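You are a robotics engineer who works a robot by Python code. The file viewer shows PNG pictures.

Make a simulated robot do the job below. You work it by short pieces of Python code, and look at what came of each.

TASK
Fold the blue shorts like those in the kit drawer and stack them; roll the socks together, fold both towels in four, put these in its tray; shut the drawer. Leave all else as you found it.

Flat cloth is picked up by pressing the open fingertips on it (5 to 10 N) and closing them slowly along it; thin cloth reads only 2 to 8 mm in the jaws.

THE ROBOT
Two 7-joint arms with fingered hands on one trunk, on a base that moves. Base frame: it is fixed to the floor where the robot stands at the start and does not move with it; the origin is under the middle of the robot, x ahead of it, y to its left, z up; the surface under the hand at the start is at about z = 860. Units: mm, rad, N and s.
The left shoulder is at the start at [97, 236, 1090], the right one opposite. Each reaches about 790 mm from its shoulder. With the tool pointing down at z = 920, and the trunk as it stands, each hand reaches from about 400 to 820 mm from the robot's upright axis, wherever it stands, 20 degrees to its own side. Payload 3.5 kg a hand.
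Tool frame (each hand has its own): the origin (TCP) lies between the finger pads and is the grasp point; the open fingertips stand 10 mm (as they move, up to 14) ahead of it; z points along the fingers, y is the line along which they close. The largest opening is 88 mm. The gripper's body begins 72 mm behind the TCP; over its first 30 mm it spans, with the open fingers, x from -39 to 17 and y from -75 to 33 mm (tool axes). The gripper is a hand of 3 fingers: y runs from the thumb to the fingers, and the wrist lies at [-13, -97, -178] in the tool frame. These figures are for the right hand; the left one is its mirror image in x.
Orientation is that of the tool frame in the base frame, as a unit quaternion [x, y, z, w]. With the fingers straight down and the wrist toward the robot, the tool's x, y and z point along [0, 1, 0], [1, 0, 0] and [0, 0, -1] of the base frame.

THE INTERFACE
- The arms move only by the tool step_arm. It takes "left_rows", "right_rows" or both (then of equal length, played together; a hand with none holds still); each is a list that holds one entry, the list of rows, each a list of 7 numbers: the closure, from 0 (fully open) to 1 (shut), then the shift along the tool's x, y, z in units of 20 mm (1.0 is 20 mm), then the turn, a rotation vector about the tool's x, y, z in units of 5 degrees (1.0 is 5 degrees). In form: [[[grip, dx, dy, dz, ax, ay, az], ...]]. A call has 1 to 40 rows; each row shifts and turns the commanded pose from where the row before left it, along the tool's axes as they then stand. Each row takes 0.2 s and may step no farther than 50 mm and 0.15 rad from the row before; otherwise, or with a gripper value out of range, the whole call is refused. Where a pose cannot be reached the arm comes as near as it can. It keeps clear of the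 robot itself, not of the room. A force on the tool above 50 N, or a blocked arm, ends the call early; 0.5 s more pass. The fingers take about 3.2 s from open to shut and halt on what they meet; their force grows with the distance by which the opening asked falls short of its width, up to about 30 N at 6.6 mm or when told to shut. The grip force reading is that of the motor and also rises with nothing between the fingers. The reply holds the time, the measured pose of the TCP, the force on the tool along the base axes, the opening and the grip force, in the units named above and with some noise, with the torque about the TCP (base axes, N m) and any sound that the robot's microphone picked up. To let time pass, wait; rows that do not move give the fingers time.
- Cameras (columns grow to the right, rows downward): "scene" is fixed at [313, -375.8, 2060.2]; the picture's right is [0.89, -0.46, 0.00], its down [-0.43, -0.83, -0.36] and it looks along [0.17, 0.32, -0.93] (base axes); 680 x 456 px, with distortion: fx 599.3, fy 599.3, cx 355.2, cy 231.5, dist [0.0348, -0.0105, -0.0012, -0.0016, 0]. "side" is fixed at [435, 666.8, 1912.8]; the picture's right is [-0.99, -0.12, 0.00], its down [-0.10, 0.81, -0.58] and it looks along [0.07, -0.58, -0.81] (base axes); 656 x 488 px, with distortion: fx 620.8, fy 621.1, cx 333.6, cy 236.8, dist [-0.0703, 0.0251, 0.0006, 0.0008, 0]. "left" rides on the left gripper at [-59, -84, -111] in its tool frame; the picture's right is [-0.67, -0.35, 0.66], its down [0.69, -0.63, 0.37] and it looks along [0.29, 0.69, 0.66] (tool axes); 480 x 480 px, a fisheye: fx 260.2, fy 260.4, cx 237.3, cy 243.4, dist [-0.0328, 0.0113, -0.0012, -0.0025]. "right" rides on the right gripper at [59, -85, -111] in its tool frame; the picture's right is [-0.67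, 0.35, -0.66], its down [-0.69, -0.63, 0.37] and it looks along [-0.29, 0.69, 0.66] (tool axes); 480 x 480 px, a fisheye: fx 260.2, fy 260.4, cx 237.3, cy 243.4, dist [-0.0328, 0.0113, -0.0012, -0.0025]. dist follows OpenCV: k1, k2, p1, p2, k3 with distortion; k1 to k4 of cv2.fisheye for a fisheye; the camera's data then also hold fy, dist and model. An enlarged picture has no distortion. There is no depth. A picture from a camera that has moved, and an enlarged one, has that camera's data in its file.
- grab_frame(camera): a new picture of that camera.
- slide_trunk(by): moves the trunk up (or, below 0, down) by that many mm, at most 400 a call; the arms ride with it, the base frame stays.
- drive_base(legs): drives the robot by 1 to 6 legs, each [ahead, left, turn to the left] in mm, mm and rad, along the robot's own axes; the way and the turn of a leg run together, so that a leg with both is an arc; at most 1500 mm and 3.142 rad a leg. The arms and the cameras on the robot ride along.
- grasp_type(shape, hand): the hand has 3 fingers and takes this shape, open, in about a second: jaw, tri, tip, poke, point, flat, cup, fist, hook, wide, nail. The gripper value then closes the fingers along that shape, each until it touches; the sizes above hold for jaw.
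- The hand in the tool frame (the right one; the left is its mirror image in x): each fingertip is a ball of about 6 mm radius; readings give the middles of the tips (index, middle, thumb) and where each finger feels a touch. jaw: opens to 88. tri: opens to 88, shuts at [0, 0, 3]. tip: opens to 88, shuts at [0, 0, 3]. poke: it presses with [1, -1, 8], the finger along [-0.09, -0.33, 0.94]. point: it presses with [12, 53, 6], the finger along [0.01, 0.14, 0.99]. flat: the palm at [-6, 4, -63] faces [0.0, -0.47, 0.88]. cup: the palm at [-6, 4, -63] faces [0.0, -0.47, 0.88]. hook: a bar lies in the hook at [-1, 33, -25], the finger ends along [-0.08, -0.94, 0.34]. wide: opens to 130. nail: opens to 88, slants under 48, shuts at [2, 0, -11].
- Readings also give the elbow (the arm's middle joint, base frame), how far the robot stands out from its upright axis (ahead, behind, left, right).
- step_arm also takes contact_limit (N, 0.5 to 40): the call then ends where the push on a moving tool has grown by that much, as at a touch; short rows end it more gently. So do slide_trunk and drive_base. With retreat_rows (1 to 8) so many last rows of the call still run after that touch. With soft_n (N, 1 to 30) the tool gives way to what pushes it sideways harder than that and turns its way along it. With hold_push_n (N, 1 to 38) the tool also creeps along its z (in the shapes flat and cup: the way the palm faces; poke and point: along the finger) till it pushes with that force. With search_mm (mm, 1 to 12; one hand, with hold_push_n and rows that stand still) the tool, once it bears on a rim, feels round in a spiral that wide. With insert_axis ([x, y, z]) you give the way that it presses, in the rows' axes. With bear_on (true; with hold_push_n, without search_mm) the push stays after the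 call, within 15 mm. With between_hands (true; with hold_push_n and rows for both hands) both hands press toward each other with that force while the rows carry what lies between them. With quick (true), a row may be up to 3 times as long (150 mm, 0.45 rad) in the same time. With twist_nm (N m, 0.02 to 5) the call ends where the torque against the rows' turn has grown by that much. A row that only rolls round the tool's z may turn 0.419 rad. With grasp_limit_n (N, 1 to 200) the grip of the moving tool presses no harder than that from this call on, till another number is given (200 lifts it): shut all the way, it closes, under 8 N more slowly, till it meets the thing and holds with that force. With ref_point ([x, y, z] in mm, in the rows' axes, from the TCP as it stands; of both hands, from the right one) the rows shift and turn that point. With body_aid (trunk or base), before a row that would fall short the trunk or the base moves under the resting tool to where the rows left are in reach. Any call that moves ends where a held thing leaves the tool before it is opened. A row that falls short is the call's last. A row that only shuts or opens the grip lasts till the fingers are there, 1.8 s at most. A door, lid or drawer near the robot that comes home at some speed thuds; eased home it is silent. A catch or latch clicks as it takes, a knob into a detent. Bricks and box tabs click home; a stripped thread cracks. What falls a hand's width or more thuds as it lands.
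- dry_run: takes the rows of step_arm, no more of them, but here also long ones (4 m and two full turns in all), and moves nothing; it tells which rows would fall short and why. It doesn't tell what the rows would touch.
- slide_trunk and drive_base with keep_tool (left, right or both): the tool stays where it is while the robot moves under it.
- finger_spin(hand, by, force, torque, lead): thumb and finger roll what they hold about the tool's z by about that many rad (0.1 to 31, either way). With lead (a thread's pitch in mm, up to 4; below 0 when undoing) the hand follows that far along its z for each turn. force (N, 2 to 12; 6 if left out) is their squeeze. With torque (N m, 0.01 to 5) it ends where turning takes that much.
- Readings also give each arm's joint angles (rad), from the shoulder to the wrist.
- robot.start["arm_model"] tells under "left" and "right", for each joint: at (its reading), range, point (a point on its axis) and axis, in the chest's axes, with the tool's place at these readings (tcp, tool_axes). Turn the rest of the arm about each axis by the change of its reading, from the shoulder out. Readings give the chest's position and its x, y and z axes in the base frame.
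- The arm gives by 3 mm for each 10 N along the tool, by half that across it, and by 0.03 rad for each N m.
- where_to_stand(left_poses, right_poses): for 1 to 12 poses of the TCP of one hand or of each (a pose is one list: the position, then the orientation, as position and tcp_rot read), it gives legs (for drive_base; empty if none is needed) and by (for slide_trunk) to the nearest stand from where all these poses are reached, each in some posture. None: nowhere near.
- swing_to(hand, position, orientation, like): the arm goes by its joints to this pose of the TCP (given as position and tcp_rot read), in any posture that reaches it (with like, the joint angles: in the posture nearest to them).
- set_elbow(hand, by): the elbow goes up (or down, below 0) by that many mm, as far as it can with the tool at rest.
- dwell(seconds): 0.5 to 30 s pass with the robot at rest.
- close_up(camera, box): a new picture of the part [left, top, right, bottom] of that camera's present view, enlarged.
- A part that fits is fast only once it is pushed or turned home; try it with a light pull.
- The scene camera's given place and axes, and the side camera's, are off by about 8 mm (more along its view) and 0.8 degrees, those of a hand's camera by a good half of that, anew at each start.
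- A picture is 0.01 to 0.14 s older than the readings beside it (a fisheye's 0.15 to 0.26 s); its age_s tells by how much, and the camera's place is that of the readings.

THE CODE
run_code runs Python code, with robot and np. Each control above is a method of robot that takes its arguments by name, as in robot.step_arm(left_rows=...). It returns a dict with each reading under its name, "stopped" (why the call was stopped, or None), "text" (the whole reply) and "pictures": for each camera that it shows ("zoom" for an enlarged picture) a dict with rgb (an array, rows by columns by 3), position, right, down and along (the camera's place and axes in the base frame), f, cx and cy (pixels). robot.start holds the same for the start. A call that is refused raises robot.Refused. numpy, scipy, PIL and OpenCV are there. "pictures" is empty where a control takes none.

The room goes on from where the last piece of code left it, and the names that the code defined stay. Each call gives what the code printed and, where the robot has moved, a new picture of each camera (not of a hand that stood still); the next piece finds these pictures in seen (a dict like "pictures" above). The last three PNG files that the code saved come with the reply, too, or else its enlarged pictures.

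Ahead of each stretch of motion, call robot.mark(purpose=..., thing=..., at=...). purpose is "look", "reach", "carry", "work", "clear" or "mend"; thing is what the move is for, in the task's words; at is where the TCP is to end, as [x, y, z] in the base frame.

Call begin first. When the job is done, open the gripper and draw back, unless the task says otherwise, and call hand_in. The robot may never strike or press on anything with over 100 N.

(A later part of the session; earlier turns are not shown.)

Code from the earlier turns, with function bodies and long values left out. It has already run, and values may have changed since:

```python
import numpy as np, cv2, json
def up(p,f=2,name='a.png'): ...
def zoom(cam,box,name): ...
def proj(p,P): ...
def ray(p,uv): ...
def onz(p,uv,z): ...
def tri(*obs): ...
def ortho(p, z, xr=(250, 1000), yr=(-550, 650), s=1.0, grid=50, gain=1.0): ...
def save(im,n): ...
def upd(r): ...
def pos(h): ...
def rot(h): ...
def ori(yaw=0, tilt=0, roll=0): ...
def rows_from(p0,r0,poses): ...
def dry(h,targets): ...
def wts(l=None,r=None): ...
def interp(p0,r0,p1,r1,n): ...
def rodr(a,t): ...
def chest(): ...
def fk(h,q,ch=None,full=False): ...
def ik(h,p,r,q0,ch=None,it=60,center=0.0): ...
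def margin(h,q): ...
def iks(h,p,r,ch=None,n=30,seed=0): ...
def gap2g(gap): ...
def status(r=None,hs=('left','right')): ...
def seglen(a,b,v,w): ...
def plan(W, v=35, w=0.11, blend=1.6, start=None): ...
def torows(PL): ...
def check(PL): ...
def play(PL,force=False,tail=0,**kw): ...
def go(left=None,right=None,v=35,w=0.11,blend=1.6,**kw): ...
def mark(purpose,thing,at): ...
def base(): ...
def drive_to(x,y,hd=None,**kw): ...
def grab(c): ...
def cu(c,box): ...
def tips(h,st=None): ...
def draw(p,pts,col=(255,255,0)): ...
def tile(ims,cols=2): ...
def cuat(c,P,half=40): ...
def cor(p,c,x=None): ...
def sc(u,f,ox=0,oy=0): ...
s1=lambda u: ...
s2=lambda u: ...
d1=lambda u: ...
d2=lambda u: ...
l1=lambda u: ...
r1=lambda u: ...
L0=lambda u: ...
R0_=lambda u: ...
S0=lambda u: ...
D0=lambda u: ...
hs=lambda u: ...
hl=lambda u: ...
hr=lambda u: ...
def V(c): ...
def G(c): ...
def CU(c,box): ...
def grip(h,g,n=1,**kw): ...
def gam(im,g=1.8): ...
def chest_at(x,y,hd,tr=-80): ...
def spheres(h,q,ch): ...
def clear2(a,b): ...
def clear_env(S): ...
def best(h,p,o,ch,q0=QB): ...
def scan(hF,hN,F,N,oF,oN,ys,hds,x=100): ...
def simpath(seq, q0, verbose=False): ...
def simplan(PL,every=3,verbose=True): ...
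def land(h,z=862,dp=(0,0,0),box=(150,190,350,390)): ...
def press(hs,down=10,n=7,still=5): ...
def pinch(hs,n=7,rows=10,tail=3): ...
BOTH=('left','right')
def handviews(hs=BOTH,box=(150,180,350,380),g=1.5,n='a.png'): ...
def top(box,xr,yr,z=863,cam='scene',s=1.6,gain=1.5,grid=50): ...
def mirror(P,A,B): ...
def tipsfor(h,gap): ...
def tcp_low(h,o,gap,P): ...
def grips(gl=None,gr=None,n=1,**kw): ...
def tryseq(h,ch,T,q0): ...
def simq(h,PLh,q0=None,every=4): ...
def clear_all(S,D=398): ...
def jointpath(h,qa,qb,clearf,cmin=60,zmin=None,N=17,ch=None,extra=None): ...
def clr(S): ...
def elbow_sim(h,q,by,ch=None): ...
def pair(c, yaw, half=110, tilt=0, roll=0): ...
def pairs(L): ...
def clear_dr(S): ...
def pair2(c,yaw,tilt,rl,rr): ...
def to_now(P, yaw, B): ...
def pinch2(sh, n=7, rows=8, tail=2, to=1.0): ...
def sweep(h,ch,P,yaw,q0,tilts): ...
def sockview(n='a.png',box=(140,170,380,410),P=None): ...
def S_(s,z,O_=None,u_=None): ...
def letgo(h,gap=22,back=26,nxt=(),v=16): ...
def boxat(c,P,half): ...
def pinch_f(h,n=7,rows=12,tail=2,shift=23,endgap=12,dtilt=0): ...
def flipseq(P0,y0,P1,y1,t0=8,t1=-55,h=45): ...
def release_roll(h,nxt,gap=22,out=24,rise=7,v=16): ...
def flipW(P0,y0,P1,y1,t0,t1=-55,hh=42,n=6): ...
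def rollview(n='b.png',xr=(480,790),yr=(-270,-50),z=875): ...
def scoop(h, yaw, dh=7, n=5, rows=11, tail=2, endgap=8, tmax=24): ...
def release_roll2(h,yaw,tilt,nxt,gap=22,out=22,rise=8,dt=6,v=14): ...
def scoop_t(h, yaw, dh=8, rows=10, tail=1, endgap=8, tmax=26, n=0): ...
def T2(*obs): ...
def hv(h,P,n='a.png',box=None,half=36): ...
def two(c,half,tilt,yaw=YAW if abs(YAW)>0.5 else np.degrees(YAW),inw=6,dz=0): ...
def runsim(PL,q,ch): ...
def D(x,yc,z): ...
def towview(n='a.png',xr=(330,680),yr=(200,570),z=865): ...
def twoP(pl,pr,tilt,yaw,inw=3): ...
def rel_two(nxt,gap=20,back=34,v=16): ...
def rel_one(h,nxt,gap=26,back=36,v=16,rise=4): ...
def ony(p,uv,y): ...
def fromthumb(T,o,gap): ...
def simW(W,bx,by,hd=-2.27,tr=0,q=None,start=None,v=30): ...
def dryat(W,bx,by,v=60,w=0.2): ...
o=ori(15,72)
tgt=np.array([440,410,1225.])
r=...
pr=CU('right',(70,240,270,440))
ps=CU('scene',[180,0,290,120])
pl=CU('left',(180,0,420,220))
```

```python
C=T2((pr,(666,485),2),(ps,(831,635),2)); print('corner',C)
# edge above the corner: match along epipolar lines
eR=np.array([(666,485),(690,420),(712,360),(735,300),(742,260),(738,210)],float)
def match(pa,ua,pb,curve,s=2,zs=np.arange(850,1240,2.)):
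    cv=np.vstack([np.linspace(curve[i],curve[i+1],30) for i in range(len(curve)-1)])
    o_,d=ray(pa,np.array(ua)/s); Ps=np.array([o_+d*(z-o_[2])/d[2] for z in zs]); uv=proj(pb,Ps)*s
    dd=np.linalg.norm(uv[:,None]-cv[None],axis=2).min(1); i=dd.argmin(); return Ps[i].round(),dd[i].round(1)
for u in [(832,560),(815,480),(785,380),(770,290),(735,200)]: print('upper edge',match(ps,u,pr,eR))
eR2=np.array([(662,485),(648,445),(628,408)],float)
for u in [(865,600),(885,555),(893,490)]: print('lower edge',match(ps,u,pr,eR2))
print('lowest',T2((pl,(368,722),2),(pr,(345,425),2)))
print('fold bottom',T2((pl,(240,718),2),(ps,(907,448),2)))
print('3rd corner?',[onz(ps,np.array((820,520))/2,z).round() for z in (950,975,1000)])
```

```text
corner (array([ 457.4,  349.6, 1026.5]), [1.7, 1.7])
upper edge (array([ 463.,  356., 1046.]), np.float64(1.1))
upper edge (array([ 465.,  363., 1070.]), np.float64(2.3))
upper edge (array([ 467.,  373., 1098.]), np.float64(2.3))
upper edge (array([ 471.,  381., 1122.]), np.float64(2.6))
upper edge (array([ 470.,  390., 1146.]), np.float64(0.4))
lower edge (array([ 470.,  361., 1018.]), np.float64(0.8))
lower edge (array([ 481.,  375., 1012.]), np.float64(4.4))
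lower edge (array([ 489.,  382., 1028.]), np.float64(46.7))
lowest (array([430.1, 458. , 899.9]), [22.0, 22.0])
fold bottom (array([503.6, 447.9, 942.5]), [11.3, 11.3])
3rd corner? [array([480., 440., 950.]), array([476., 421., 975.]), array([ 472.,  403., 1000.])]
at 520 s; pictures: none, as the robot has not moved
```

```python
g=gap2g(34)
for yw in (-60,-80,-100,-120):
  for P in ((520,440,1215),(560,400,1215)):
    print(yw,P,[s[:150] for s in check(plan({'right':[(P,ori(yw,10,15),1.0)]},50,0.15))])
for yl,rl in [(0,-60),(20,-60),(20,-80),(40,-70)]:
    o=ori(yl,0,rl); C=np.array([480,430,1020.]); pre=C-o.apply([0,0,70])
    print(yl,rl,[s[:170] for s in check(plan({'left':[((440,600,1020),ori(-10,10,-20),g),(pre,o,g),(C,o,g)]},50,0.15))])
```

```text
-60 (520, 440, 1215) ['right hand would fall short: row 10 (row 10: the arm is stretched; short by 3.0 mm and 0.052 rad; no clear posture reaches the last pose from here; it']
-60 (560, 400, 1215) ['right hand would fall short: row 9, 10 (row 9: the arm is stretched; short by 12.0 mm and 0.105 rad; no clear posture reaches the last pose from here;']
-80 (520, 440, 1215) ['right hand would fall short: row 10, 11 (row 10: the arm is stretched; short by 8.0 mm and 0.14 rad; no clear posture reaches the last pose from here;']
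-80 (560, 400, 1215) ['right hand would fall short: row 9, 10, 11, 12 (row 9: the arm is stretched; short by 5.0 mm and 0.07 rad; no clear posture reaches the last pose from']
-100 (520, 440, 1215) ["right hand would fall short: row 10, 11, 12, 13 (row 10: the arm would meet the robot's body; short by 6.0 mm and 0.122 rad; no clear posture reaches "]
-100 (560, 400, 1215) ['right hand would fall short: row 10, 11, 12, 13, 14 (row 10: the arm is stretched; short by 10.0 mm and 0.14 rad; no clear posture reaches the last po']
-120 (520, 440, 1215) ['right hand would fall short: row 11, 12, 13, 14, 15, 16 (row 11: the arm is stretched; short by 6.0 mm and 0.14 rad; no clear posture reaches the last']
-120 (560, 400, 1215) ["right hand would fall short: row 10, 11, 12, 13, 14, 15, 16 (row 10: the arm would meet the robot's body; short by 3.0 mm and 0.052 rad; no clear post"]
0 -60 ['every row is in reach']
20 -60 ['every row is in reach']
20 -80 ['every row is in reach']
40 -70 ['every row is in reach']
at 522 s; pictures: scene, side
```

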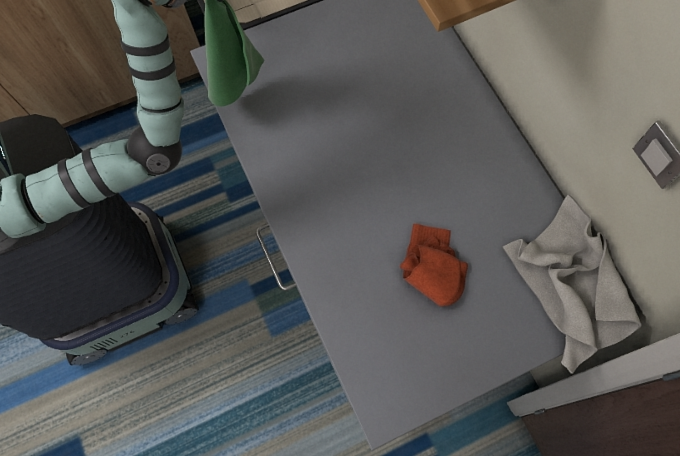

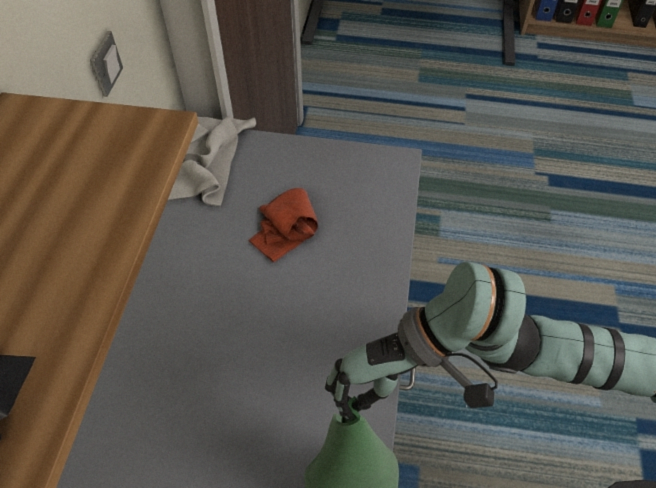

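```python
for yw in (-80,-100,-120):
  for P in ((450,380,1215),(500,400,1215),(540,450,1215)):
    for rl in (25,45):
      s=check(plan({'right':[(P,ori(yw,0,rl),1.0)]},50,0.15))[0]
      print(yw,P,rl,s[:130])
```

```text
-80 (450, 380, 1215) 25 every row is in reach
-80 (450, 380, 1215) 45 every row is in reach
-80 (500, 400, 1215) 25 every row is in reach
-80 (500, 400, 1215) 45 every row is in reach
-80 (540, 450, 1215) 25 right hand would fall short: row 10, 11, 12 (row 10: the arm is stretched; short by 7.0 mm and 0.087 rad; no clear posture reaches
-80 (540, 450, 1215) 45 every row is in reach
-100 (450, 380, 1215) 25 every row is in reach
-100 (450, 380, 1215) 45 right hand would fall short: row 12, 13 (row 12: joint 3, 7 at its end (1 is at the shoulder); short by 2.0 mm and 0.052 rad; the 
-100 (500, 400, 1215) 25 right hand would fall short: row 13 (row 13: the arm is stretched; short by 5.0 mm and 0.14 rad; no clear posture reaches the last
-100 (500, 400, 1215) 45 every row is in reach
-100 (540, 450, 1215) 25 right hand would fall short: row 10, 11, 12, 13 (row 10: the arm is stretched; short by 3.0 mm and 0.052 rad; no clear posture rea
-100 (540, 450, 1215) 45 right hand would fall short: row 12, 13 (row 12: the arm would meet the robot's body; short by 4.0 mm and 0.07 rad; no clear postu
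-120 (450, 380, 1215) 25 right hand would fall short: row 14, 15, 16 (row 14: joint 5, 7 at its end (1 is at the shoulder); short by 1.0 mm and 0.122 rad; 
-120 (450, 380, 1215) 45 right hand would fall short: row 13, 14, 15, 16 (row 13: joint 3, 7 at its end (1 is at the shoulder); short by 3.0 mm and 0.105 r
-120 (500, 400, 1215) 25 right hand would fall short: row 13, 14, 15, 16 (row 13: the arm is stretched; short by 2.0 mm and 0.07 rad; no clear posture reac
-120 (500, 400, 1215) 45 right hand would fall short: row 14, 15, 16 (row 14: the arm would meet the robot's body; short by 4.0 mm and 0.122 rad; no clear 
-120 (540, 450, 1215) 25 right hand would fall short: row 11, 12, 13, 14, 15, 16 (row 11: the arm would meet the robot's body; short by 4.0 mm and 0.07 rad
-120 (540, 450, 1215) 45 right hand would fall short: row 13, 14, 15, 16 (row 13: the arm would meet the robot's body; short by 6.0 mm and 0.122 rad; no cl
at 525 s; pictures: scene, side
```

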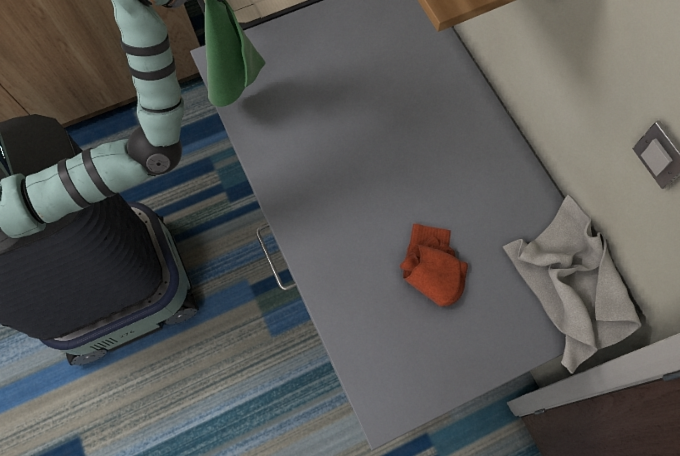

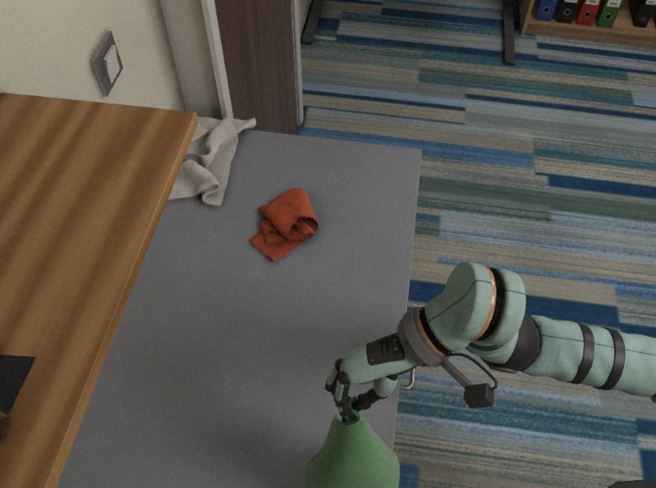

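```python
g=gap2g(40)
PL=plan({'right':[((495,400,1215),ori(-92,0,36),1.0)],'left':[((420,585,1020),ori(12,3,-55),g)]},26,0.11)
print(simplan(PL,verbose=False),check(PL))
mark('mend','green towel',(495,400,1215))
r=play(PL,tail=4); status(r,BOTH)
ps=CU('scene',[160,0,320,140])
save(tile([cv2.resize(gam(ps['rgb'],1.4),(860,640)),cv2.resize(gam(G('left')['rgb'],1.4),(640,640))],2),'a.png')
```

```text
[154.93 168.95   0.02] ['every row is in reach']
stopped: None | t 531.6 {'left_mean force': [2.42, -1.16, 0.45], 'right_mean force': [1.06, 1.43, 0.5], "left joints allow a turn about the tool's z of": [6.283, -1.745], "right joints allow a turn about the tool's z of": [0.0, -2.094]}
left p [419.8, 584.6, 1019.9] F [2.2, -1.3, 0.2] gap 39.1 gf 0.0 q [1.91, 1.36, -1.72, 2.11, 0.67, -0.58, 2.7] el [138.0, 943.0, 1195.0]
right p [494.0, 400.1, 1214.5] F [1.2, 1.0, 0.3] gap 0.0 gf 30.5 q [2.6, 0.33, -2.28, 0.77, 2.58, -1.94, 3.02] el [139.0, 345.0, 1311.0]
base [-159.9, 502.9, -0.038] trunk [-174.0, 281.0]
at 532 s; pictures: scene, right, left, side, a.png
```

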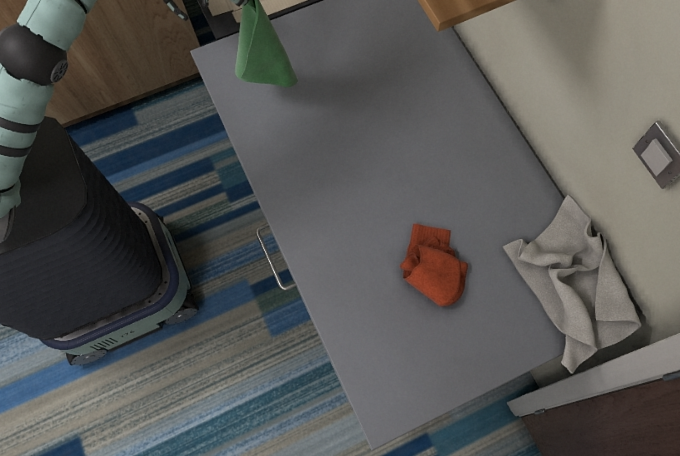

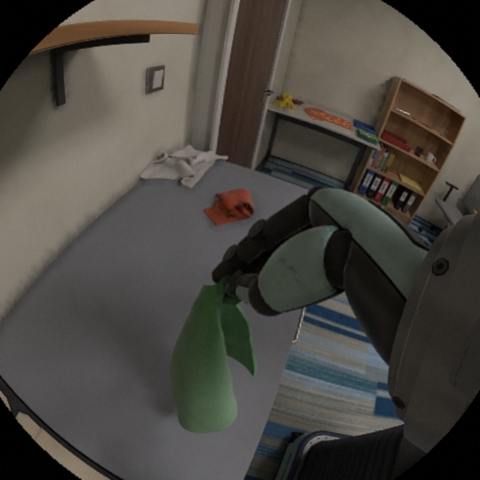

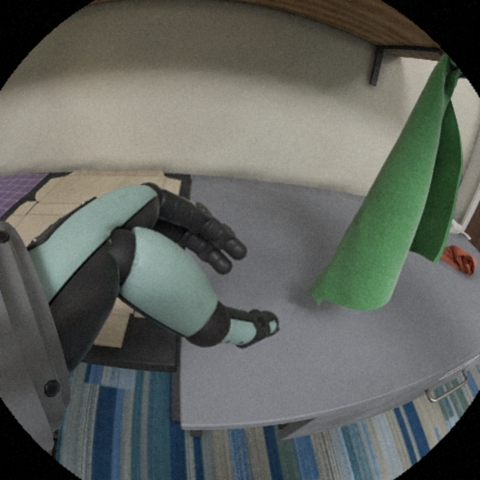

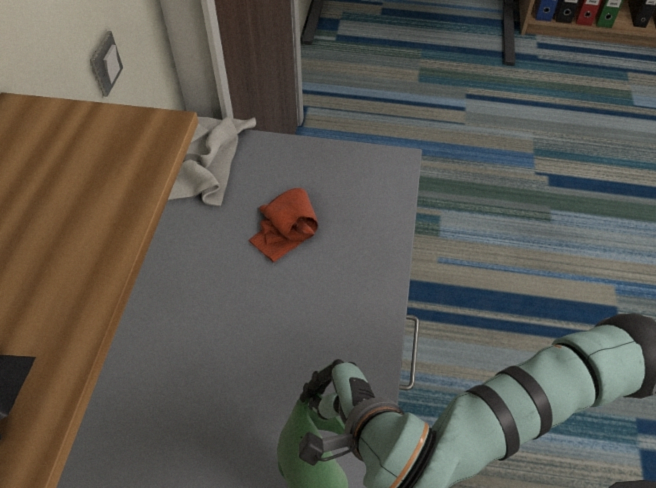

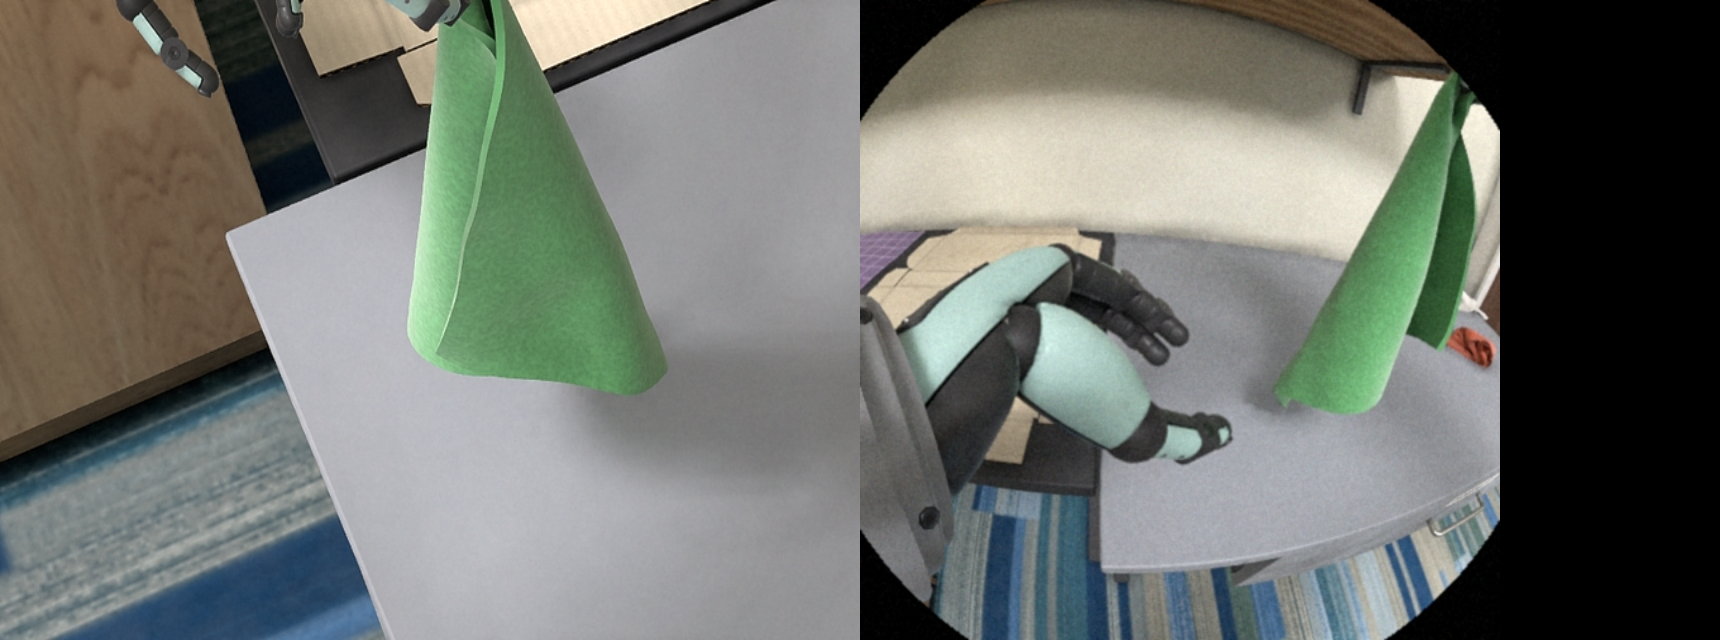

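```python
pr=CU('right',(160,250,300,400)); ps=CU('scene',[215,0,315,100]); pl=CU('left',(340,140,475,310))
save(cv2.resize(gam(pr['rgb'],1.9),None,fx=2,fy=2),'a.png'); save(cv2.resize(gam(ps['rgb'],1.5),None,fx=2,fy=2),'b.png'); save(cv2.resize(gam(pl['rgb'],1.6),None,fx=2,fy=2),'c.png')
```

```text
at 533 s; pictures: a.png, b.png, c.png
```

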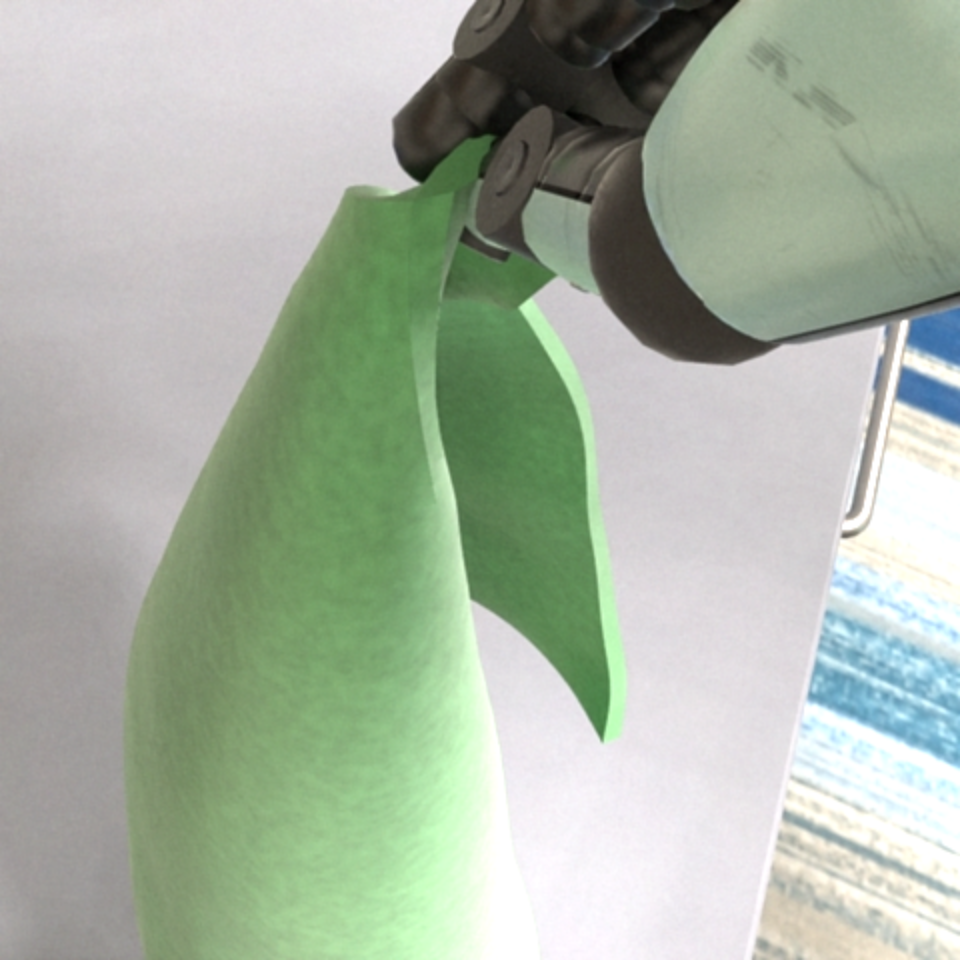

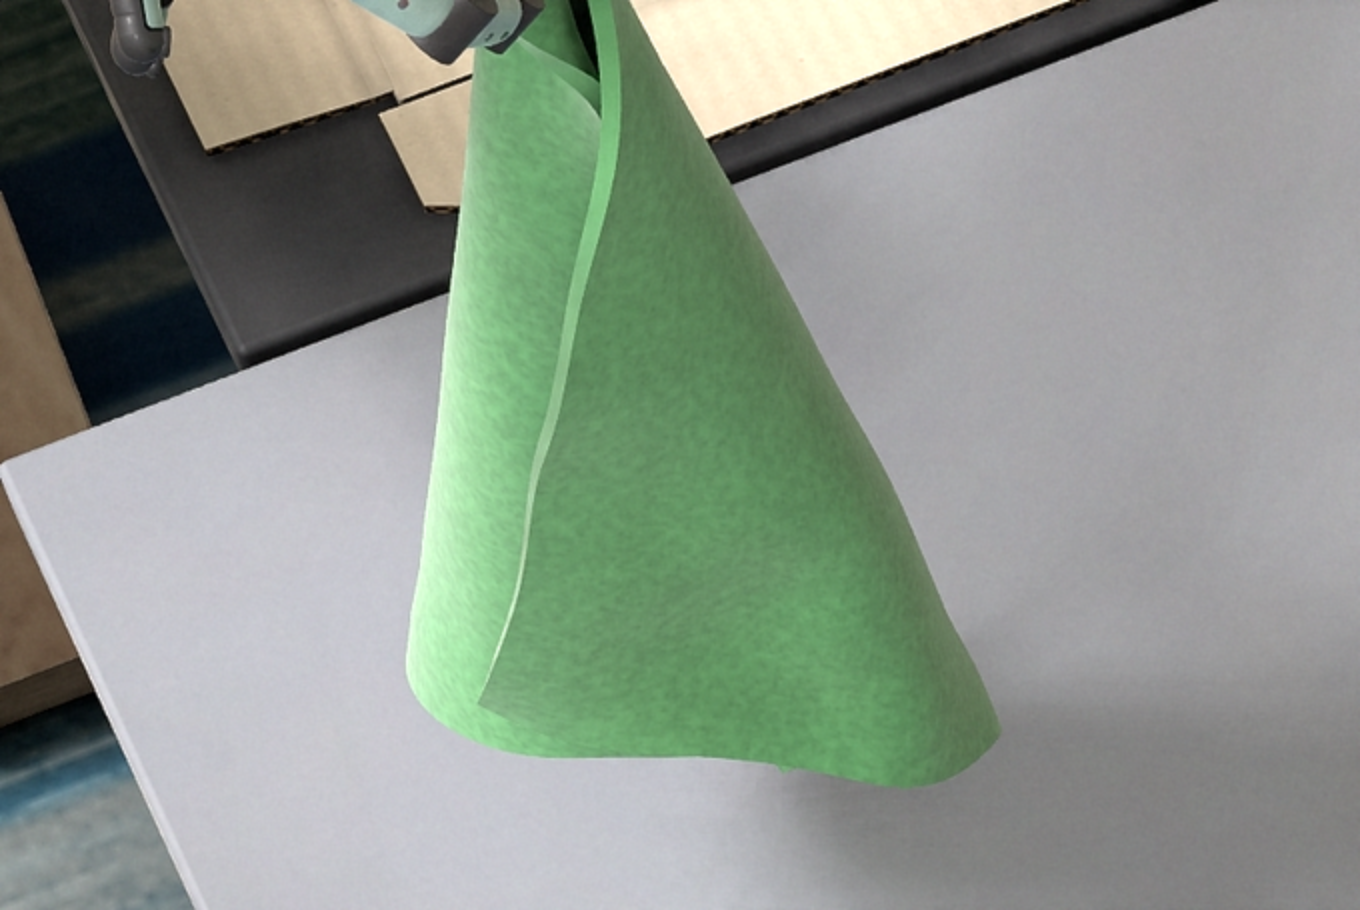

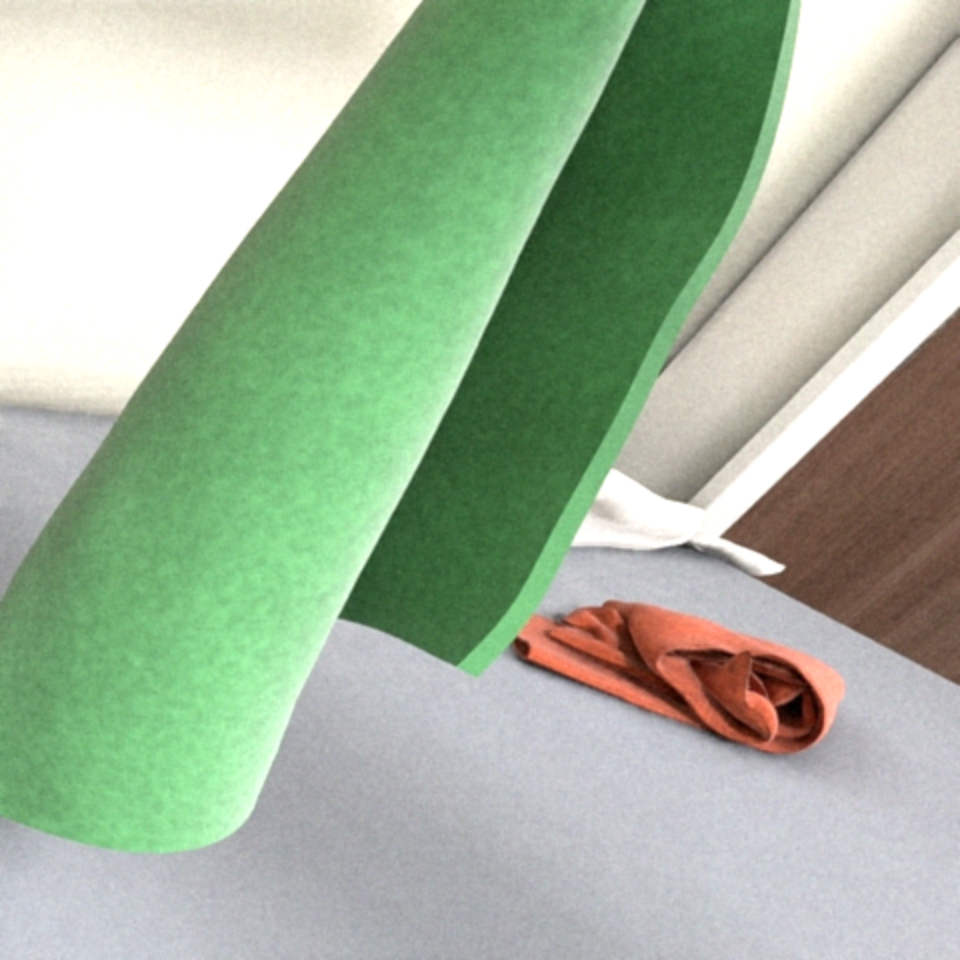

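```python
print('corner',T2((pr,(611,741),2),(ps,(478,703),2),(pl,(467,672),2)))
eL=np.array([(467,672),(520,610),(570,530),(620,440),(680,320),(740,210),(785,60)],float)
for u in [(617,680),(606,600),(593,500),(585,420)]: print('upper',match(pr,u,pl,eL))
eL2=np.array([(457,666),(420,648),(380,628),(340,618)],float)
for u in [(580,700),(545,652),(500,615)]: print('lower',match(pr,u,pl,eL2))
print('far low',onz(ps,np.array((790,770))/2,880).round(),'left roll bottom',T2((pl,(150,852),2),(ps,(430,715),2)))
```

```text
corner (array([ 442.5,  383.8, 1015.3]), [0.7, 0.8, 1.1])
upper (array([ 447.,  382., 1044.]), np.float64(1.4))
upper (array([ 455.,  376., 1064.]), np.float64(1.2))
upper (array([ 465.,  375., 1100.]), np.float64(0.7))
upper (array([ 472.,  367., 1112.]), np.float64(8.4))
lower (array([ 450.,  378., 1012.]), np.float64(1.8))
lower (array([ 461.,  370., 1008.]), np.float64(2.0))
lower (array([ 473.,  364., 1004.]), np.float64(3.0))
far low [520. 426. 880.] left roll bottom (array([441. , 433.1, 951.2]), [2.5, 2.5])
at 533 s; pictures: none, as the robot has not moved
```

```python
g=gap2g(28); Gp=np.array([453,376.5,1027.])
for yl,tl,rl in [(53,0,-75),(48,0,-70),(45,10,-70),(40,0,-70)]:
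    o=ori(yl,tl,rl); pre=Gp-o.apply([0,0,48])
    PL=plan({'left':[((392,480,1035),ori(yl-12,tl,rl+5),g),(pre,o,g),(Gp,o,g)]},30,0.11)
    print(yl,tl,rl,pre.round(),[s[:170] for s in check(PL)],simplan(PL,verbose=False))
```

```text
53 0 -75 [ 416.  404. 1039.] ['every row is in reach'] [134.59 144.4    0.02]
48 0 -70 [ 419.  407. 1043.] ['every row is in reach'] [126.2  149.73   0.02]
45 10 -70 [ 419.  406. 1043.] ['every row is in reach'] [140.43 143.35   0.02]
40 0 -70 [ 424.  411. 1043.] ['every row is in reach'] [128.01 149.45   0.02]
at 533 s; pictures: scene, side
```

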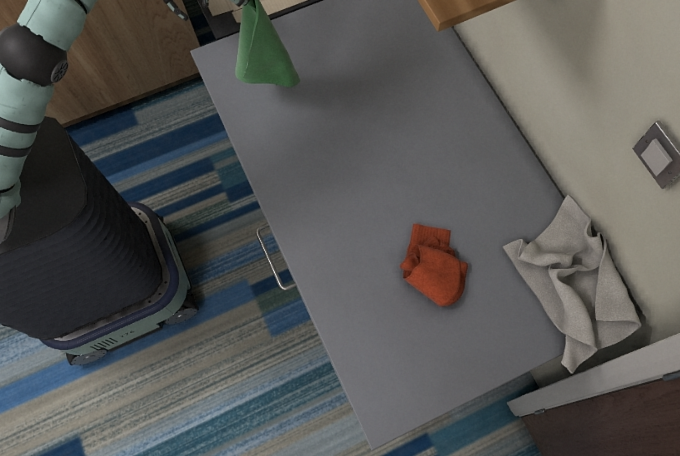

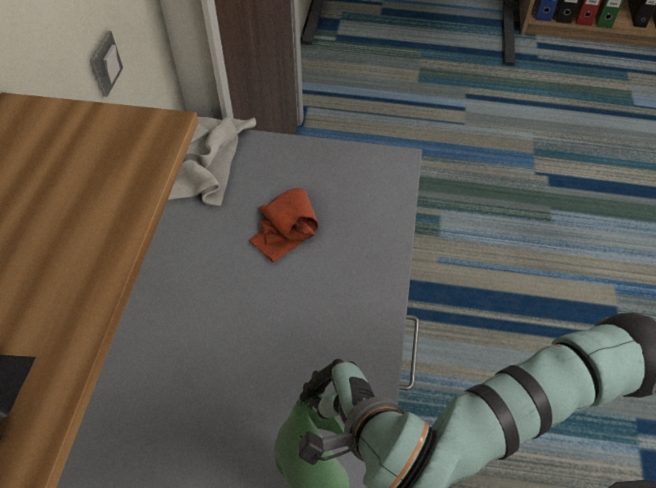

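```python
o=ori(53,0,-75); pre=Gp-o.apply([0,0,42])
mark('mend','green towel',Gp)
r=go(left=[((388,480,1035),ori(41,0,-70),g),(pre,o,g)],v=26,tail=2); status(r,BOTH)
pr=CU('right',(160,250,320,410)); pl=CU('left',(180,170,420,410))
save(tile([cv2.resize(gam(draw(pr,[Gp]),1.7),(700,700)),cv2.resize(gam(draw(pl,[Gp]),1.6),(700,700))],2),'a.png')
```

```text
stopped: None | t 536.3 {'left_mean force': [2.09, -1.48, 0.81], 'right_mean force': [1.24, 1.26, 0.77], "left joints allow a turn about the tool's z of": [4.538, -0.349]}
left p [421.0, 400.9, 1038.3] F [1.8, -2.9, 0.8] gap 29.2 gf 0.1 q [1.14, 0.06, -0.73, 1.79, 0.17, -2.01, 3.0] el [177.0, 666.0, 918.0]
right p [494.1, 398.2, 1214.3] F [1.1, 1.3, 0.8] gap 0.0 gf 29.9 q [2.6, 0.33, -2.28, 0.77, 2.58, -1.94, 3.02] el [139.1, 345.0, 1312.0]
base [-159.9, 502.9, -0.038] trunk [-174.0, 281.0]
at 536 s; pictures: scene, left, side, a.png
```

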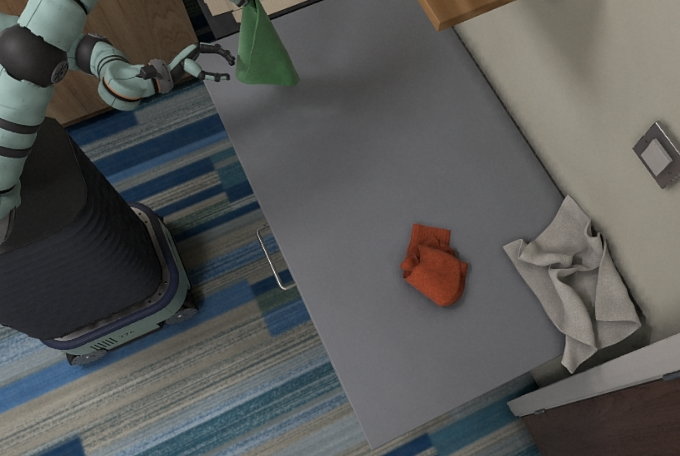

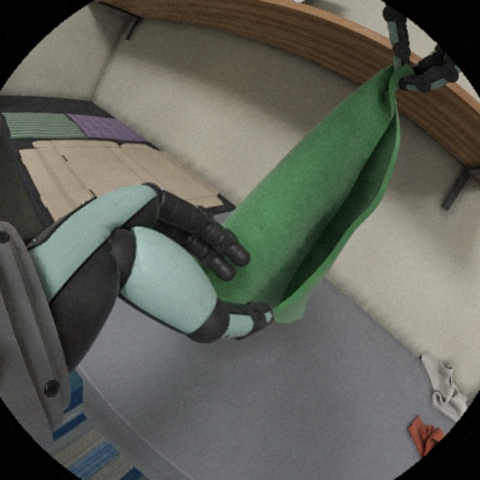

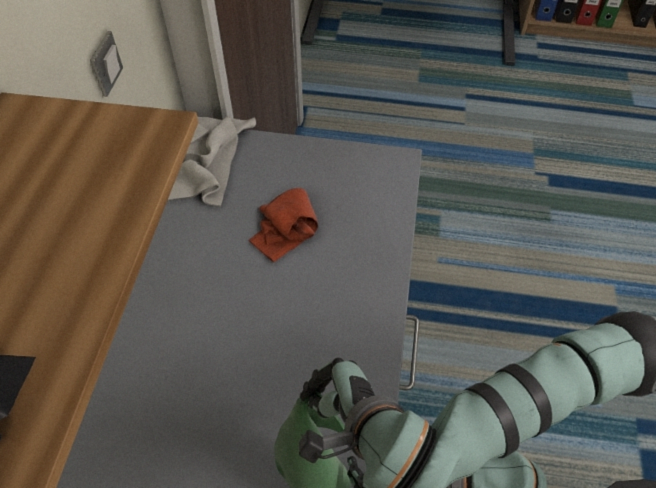

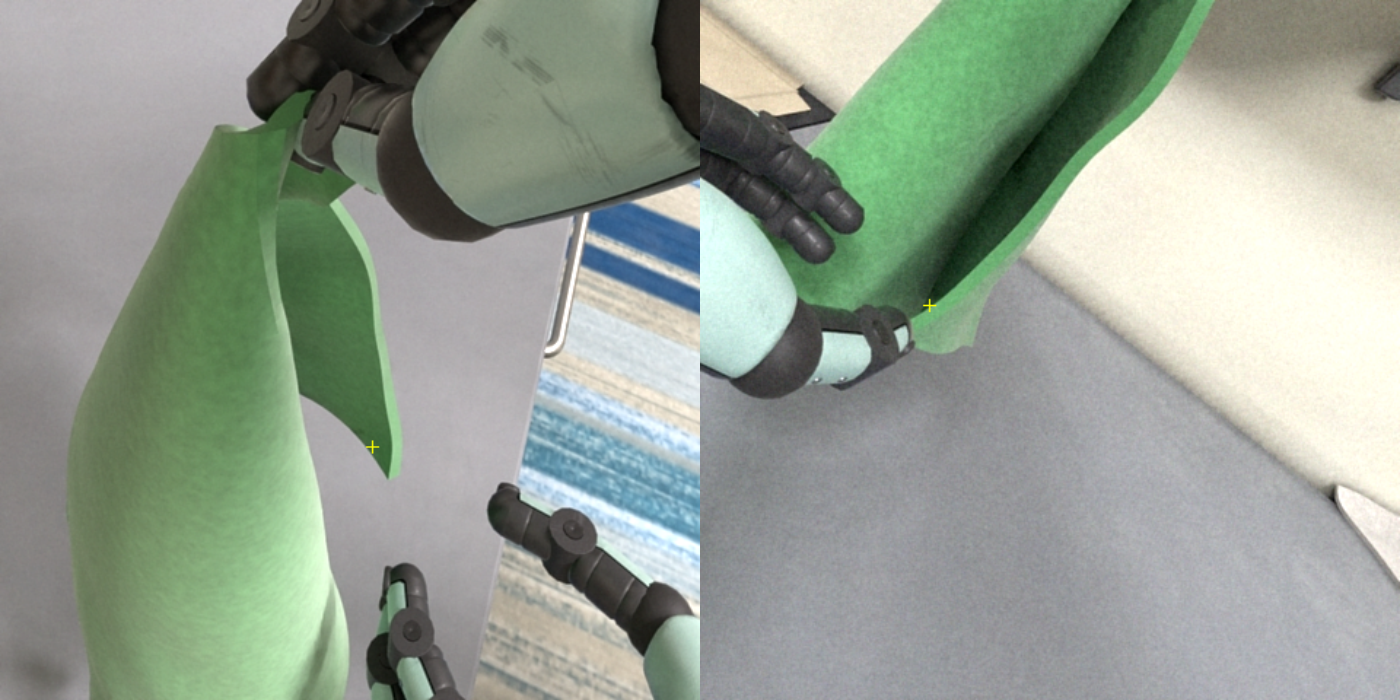

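```python
tg=Gp+o.apply([0,-2,1])+[0,0,2]
r=go(left=[(tg,o,gap2g(24))],v=14)
r=pinch(['left'],0,5,2); status(r,BOTH)
pr=CU('right',(160,250,320,410)); pl=CU('left',(180,170,420,410))
save(tile([cv2.resize(gam(pr['rgb'],1.7),(700,700)),cv2.resize(gam(pl['rgb'],1.6),(700,700))],2),'a.png')
```

```text
stopped: None | t 540.5 {'left_mean force': [1.41, -0.97, 0.81], 'right_mean force': [1.16, 1.01, 0.59], "left joints allow a turn about the tool's z of": [4.538, -0.349]}
left p [452.0, 374.3, 1029.0] F [1.4, -1.0, 0.8] gap 1.7 gf 29.8 q [1.21, 0.02, -0.73, 1.59, 0.12, -1.87, 3.01] el [183.0, 649.0, 934.0]
right p [494.1, 398.1, 1214.3] F [0.9, 1.1, 0.4] gap 0.0 gf 30.5 q [2.6, 0.33, -2.28, 0.77, 2.58, -1.94, 3.02] el [139.0, 345.0, 1311.0]
base [-159.9, 502.9, -0.038] trunk [-174.0, 281.0]
at 541 s; pictures: scene, left, side, a.png
```

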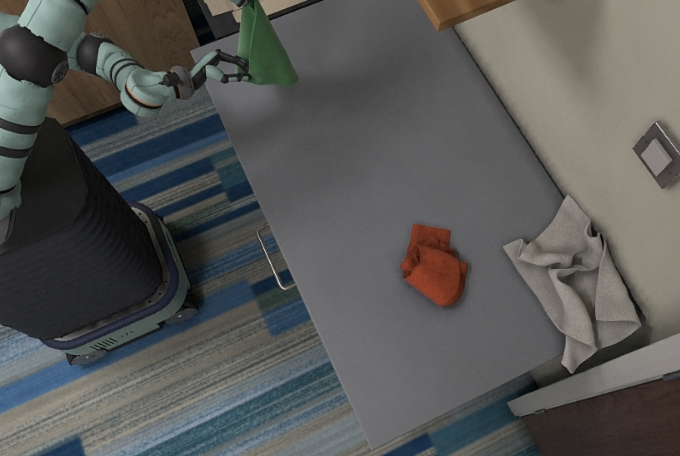

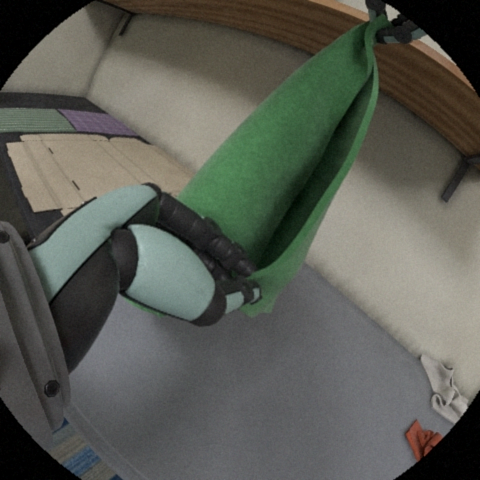

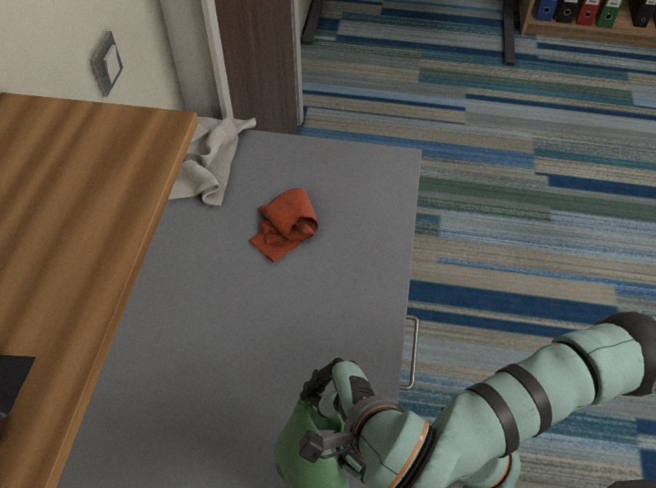

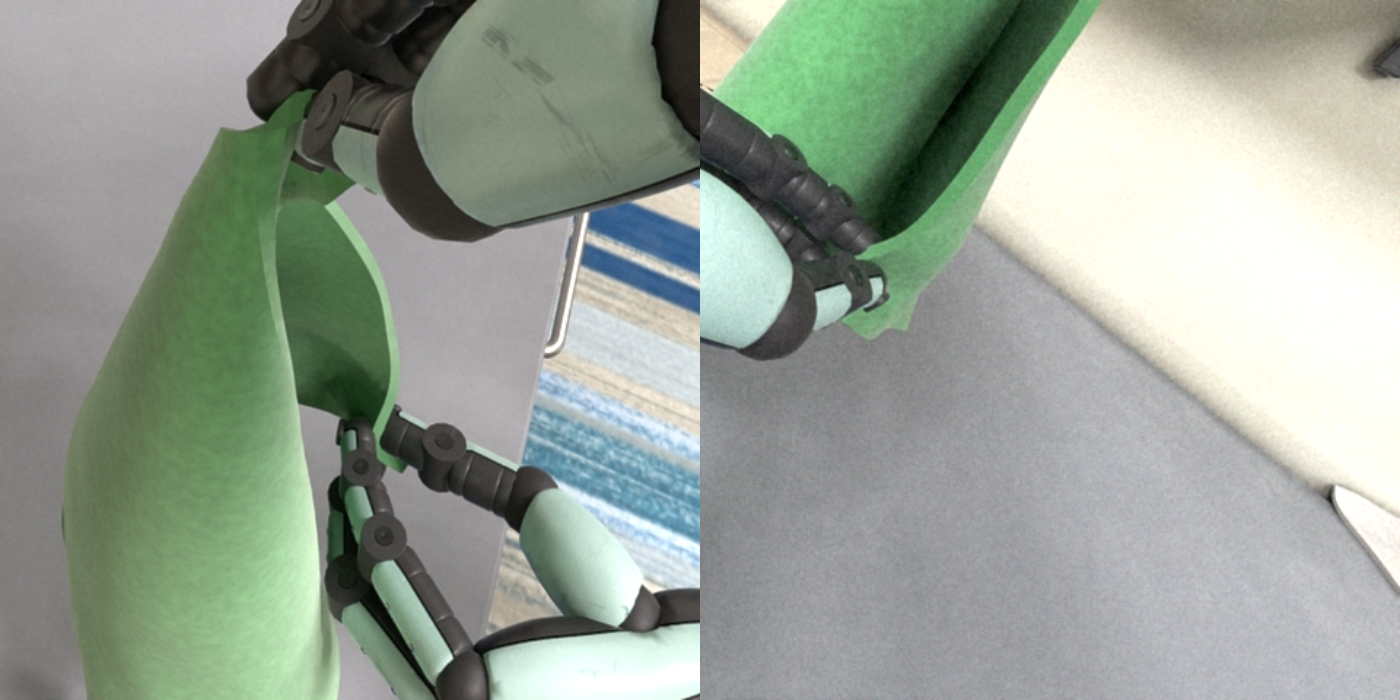

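```python
WL=[((410,440,1050),ori(45,0,-70),1.0),((430,540,1110),ori(30,0,-50),1.0),((520,595,1150),ori(10,10,-25),1.0),((500,598,1060),ori(5,20,-15),1.0),((420,600,930),ori(0,35,-5),1.0),((360,600,893),ori(-3,44,0),1.0)]
for yw,rl,x in [(-90,55,520),(-75,55,520),(-60,55,520)]:
    WR=[((497,398,1205),ori(-92,0,38),1.0),((505,397,1180),ori(yw,0,45),1.0),((x,396,1150),ori(yw,0,50),1.0),((500,398,1060),ori(yw,0,rl),1.0),((420,400,930),ori(yw+5,0,rl),1.0),((360,400,893),ori(yw+10,0,rl),1.0)]
    PL=plan({'left':WL,'right':WR},30,0.11)
    print(yw,[s[:200] for s in check(PL)],simplan(PL,verbose=False),max(np.linalg.norm(a[0]-b[0]) for a,b in zip(PL['left'],PL['right'])).round())
```

```text
-90 ['right hand would fall short: row 7, 8, 9, 10, 11, 12, 13, 14, 15, 16, 17, 18, 19, 20, 21, 22, 23 (row 7: joint 3, 7 at its end (1 is at the shoulder); short by 5.0 mm and 0.017 rad; the last pose is i'] [-2.89 83.24  0.02] 200.0
-75 ['right hand would fall short: row 12, 13, 14, 15, 16, 17, 18, 19, 20, 21, 22, 23 (row 12: joint 3, 7 at its end (1 is at the shoulder); short by 6.0 mm and 0.017 rad; the last pose is in reach with the'] [19.68 83.24  0.02] 200.0
-60 ['right hand would fall short: row 15, 16, 17, 18, 19, 20, 21, 22, 23, 24 (row 15: joint 3, 7 at its end (1 is at the shoulder); short by 27.0 mm and 0.035 rad; the last pose is in reach with the trunk '] [46.11 70.28  0.02] 200.0
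at 543 s; pictures: scene, side
```

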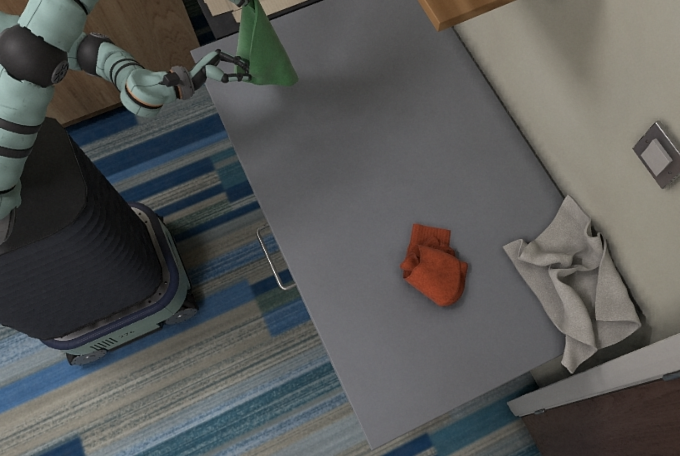

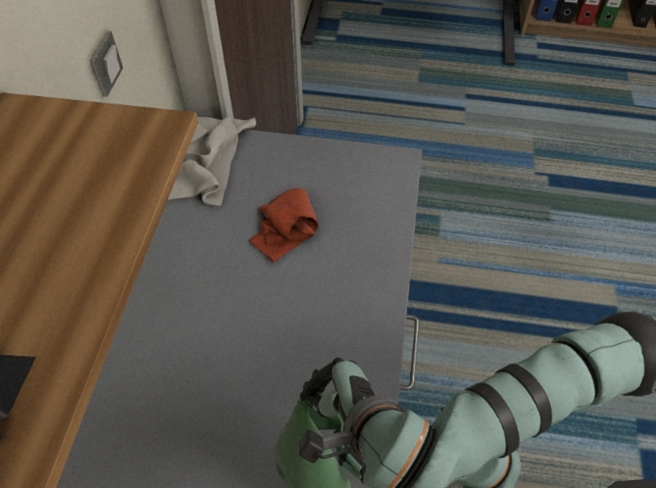

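```python
g=gap2g(28)
for P in ((400,420,1215),(360,440,1215),(420,380,1200)):
  for yw,tl,rl in ((120,10,0),(135,0,0),(135,0,-25),(150,0,-25),(150,-20,-20)):
    s=check(plan({'right':[((450,405,1215),ori(0,10,15),1.0),((430,410,1215),ori(70,15,0),1.0),(P,ori(yw,tl,rl),1.0)]},70,0.25))[0]
    print(P,yw,tl,rl,s[:150])
for P in ((440,470,1026),(400,490,1026)):
  for yw,tl,rl in ((-60,0,-60),(-75,0,-55),(-75,15,-45),(-90,10,-45)):
    s=check(plan({'left':[((400,450,1035),ori(45,0,-70),g),((420,620,1040),ori(-10,0,-55),g),((P[0]+40,P[1]+40,1050),ori(yw,tl,rl),g),(P,ori(yw,tl,rl),g)]},70,0.25))[0]
    print(P,yw,tl,rl,s[:150])
```

```text
(400, 420, 1215) 120 10 0 right hand would fall short: row 16, 17 (row 16: joint 5 at its end (1 is at the shoulder); short by 3.0 mm and 0.14 rad; no clear posture reaches the
(400, 420, 1215) 135 0 0 right hand would fall short: row 16, 17, 18 (row 16: joint 5 at its end (1 is at the shoulder); short by 6.0 mm and 0.244 rad; no clear posture reache
(400, 420, 1215) 135 0 -25 every row is in reach
(400, 420, 1215) 150 0 -25 right hand would fall short: row 17, 18, 19 (row 17: joint 5, 6 at its end (1 is at the shoulder); short by 3.0 mm and 0.105 rad; the last pose is in 
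(400, 420, 1215) 150 -20 -20 right hand would fall short: row 17, 18, 19 (row 17: joint 5 at its end (1 is at the shoulder); short by 2.0 mm and 0.07 rad; another posture of the a
(360, 440, 1215) 120 10 0 right hand would fall short: row 16, 17 (row 16: joint 5 at its end (1 is at the shoulder); short by 12.0 mm and 0.14 rad; another posture of the arm 
(360, 440, 1215) 135 0 0 right hand would fall short: row 16, 17, 18 (row 16: joint 5 at its end (1 is at the shoulder); short by 12.0 mm and 0.192 rad; the last pose is in re
(360, 440, 1215) 135 0 -25 every row is in reach
(360, 440, 1215) 150 0 -25 right hand would fall short: row 17, 18, 19 (row 17: joint 5 at its end (1 is at the shoulder); short by 6.0 mm and 0.105 rad; another posture of the 
(360, 440, 1215) 150 -20 -20 right hand would fall short: row 17, 18, 19 (row 17: joint 5 at its end (1 is at the shoulder); short by 5.0 mm and 0.07 rad; another posture of the a
(420, 380, 1200) 120 10 0 right hand would fall short: row 16, 17 (row 16: joint 5 at its end (1 is at the shoulder); short by 8.0 mm and 0.227 rad; no clear posture reaches th
(420, 380, 1200) 135 0 0 right hand would fall short: row 15, 16, 17, 18 (row 15: joint 5 at its end (1 is at the shoulder); short by 1.0 mm and 0.052 rad; no clear posture re
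(420, 380, 1200) 135 0 -25 right hand would fall short: row 18 (row 18: joint 5 at its end (1 is at the shoulder); short by 4.0 mm and 0.122 rad; another posture of the arm reac
(420, 380, 1200) 150 0 -25 right hand would fall short: row 17, 18, 19 (row 17: joint 4, 5, 6 at its end (1 is at the shoulder); short by 5.0 mm and 0.105 rad; no clear posture 
(420, 380, 1200) 150 -20 -20 right hand would fall short: row 17, 18, 19 (row 17: joint 5 at its end (1 is at the shoulder); short by 3.0 mm and 0.105 rad; another posture of the 
(440, 470, 1026) -60 0 -60 left hand would fall short: row 10, 11, 12 (row 10: the arm is stretched; short by 10.0 mm and 0.07 rad; the last pose is in reach with the trunk move
(440, 470, 1026) -75 0 -55 left hand would fall short: row 10, 11, 12, 13 (row 10: the arm is stretched; short by 5.0 mm and 0.035 rad; no clear posture reaches the last pose fr
(440, 470, 1026) -75 15 -45 left hand would fall short: row 11, 12, 13 (row 11: the arm is stretched; short by 18.0 mm and 0.157 rad; the last pose is in reach with the trunk mov
(440, 470, 1026) -90 10 -45 left hand would fall short: row 11, 12, 13, 14 (row 11: the arm is stretched; short by 17.0 mm and 0.175 rad; no clear posture reaches the last pose f
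(400, 490, 1026) -60 0 -60 every row is in reach
(400, 490, 1026) -75 0 -55 left hand would fall short: row 11, 12 (row 11: the arm is stretched; short by 9.0 mm and 0.105 rad; another posture of the arm reaches the last pose;
(400, 490, 1026) -75 15 -45 every row is in reach
(400, 490, 1026) -90 10 -45 left hand would fall short: row 12, 13, 14 (row 12: the arm is stretched; short by 18.0 mm and 0.262 rad; the last pose is in reach with the trunk mov
at 543 s; pictures: scene, side
```

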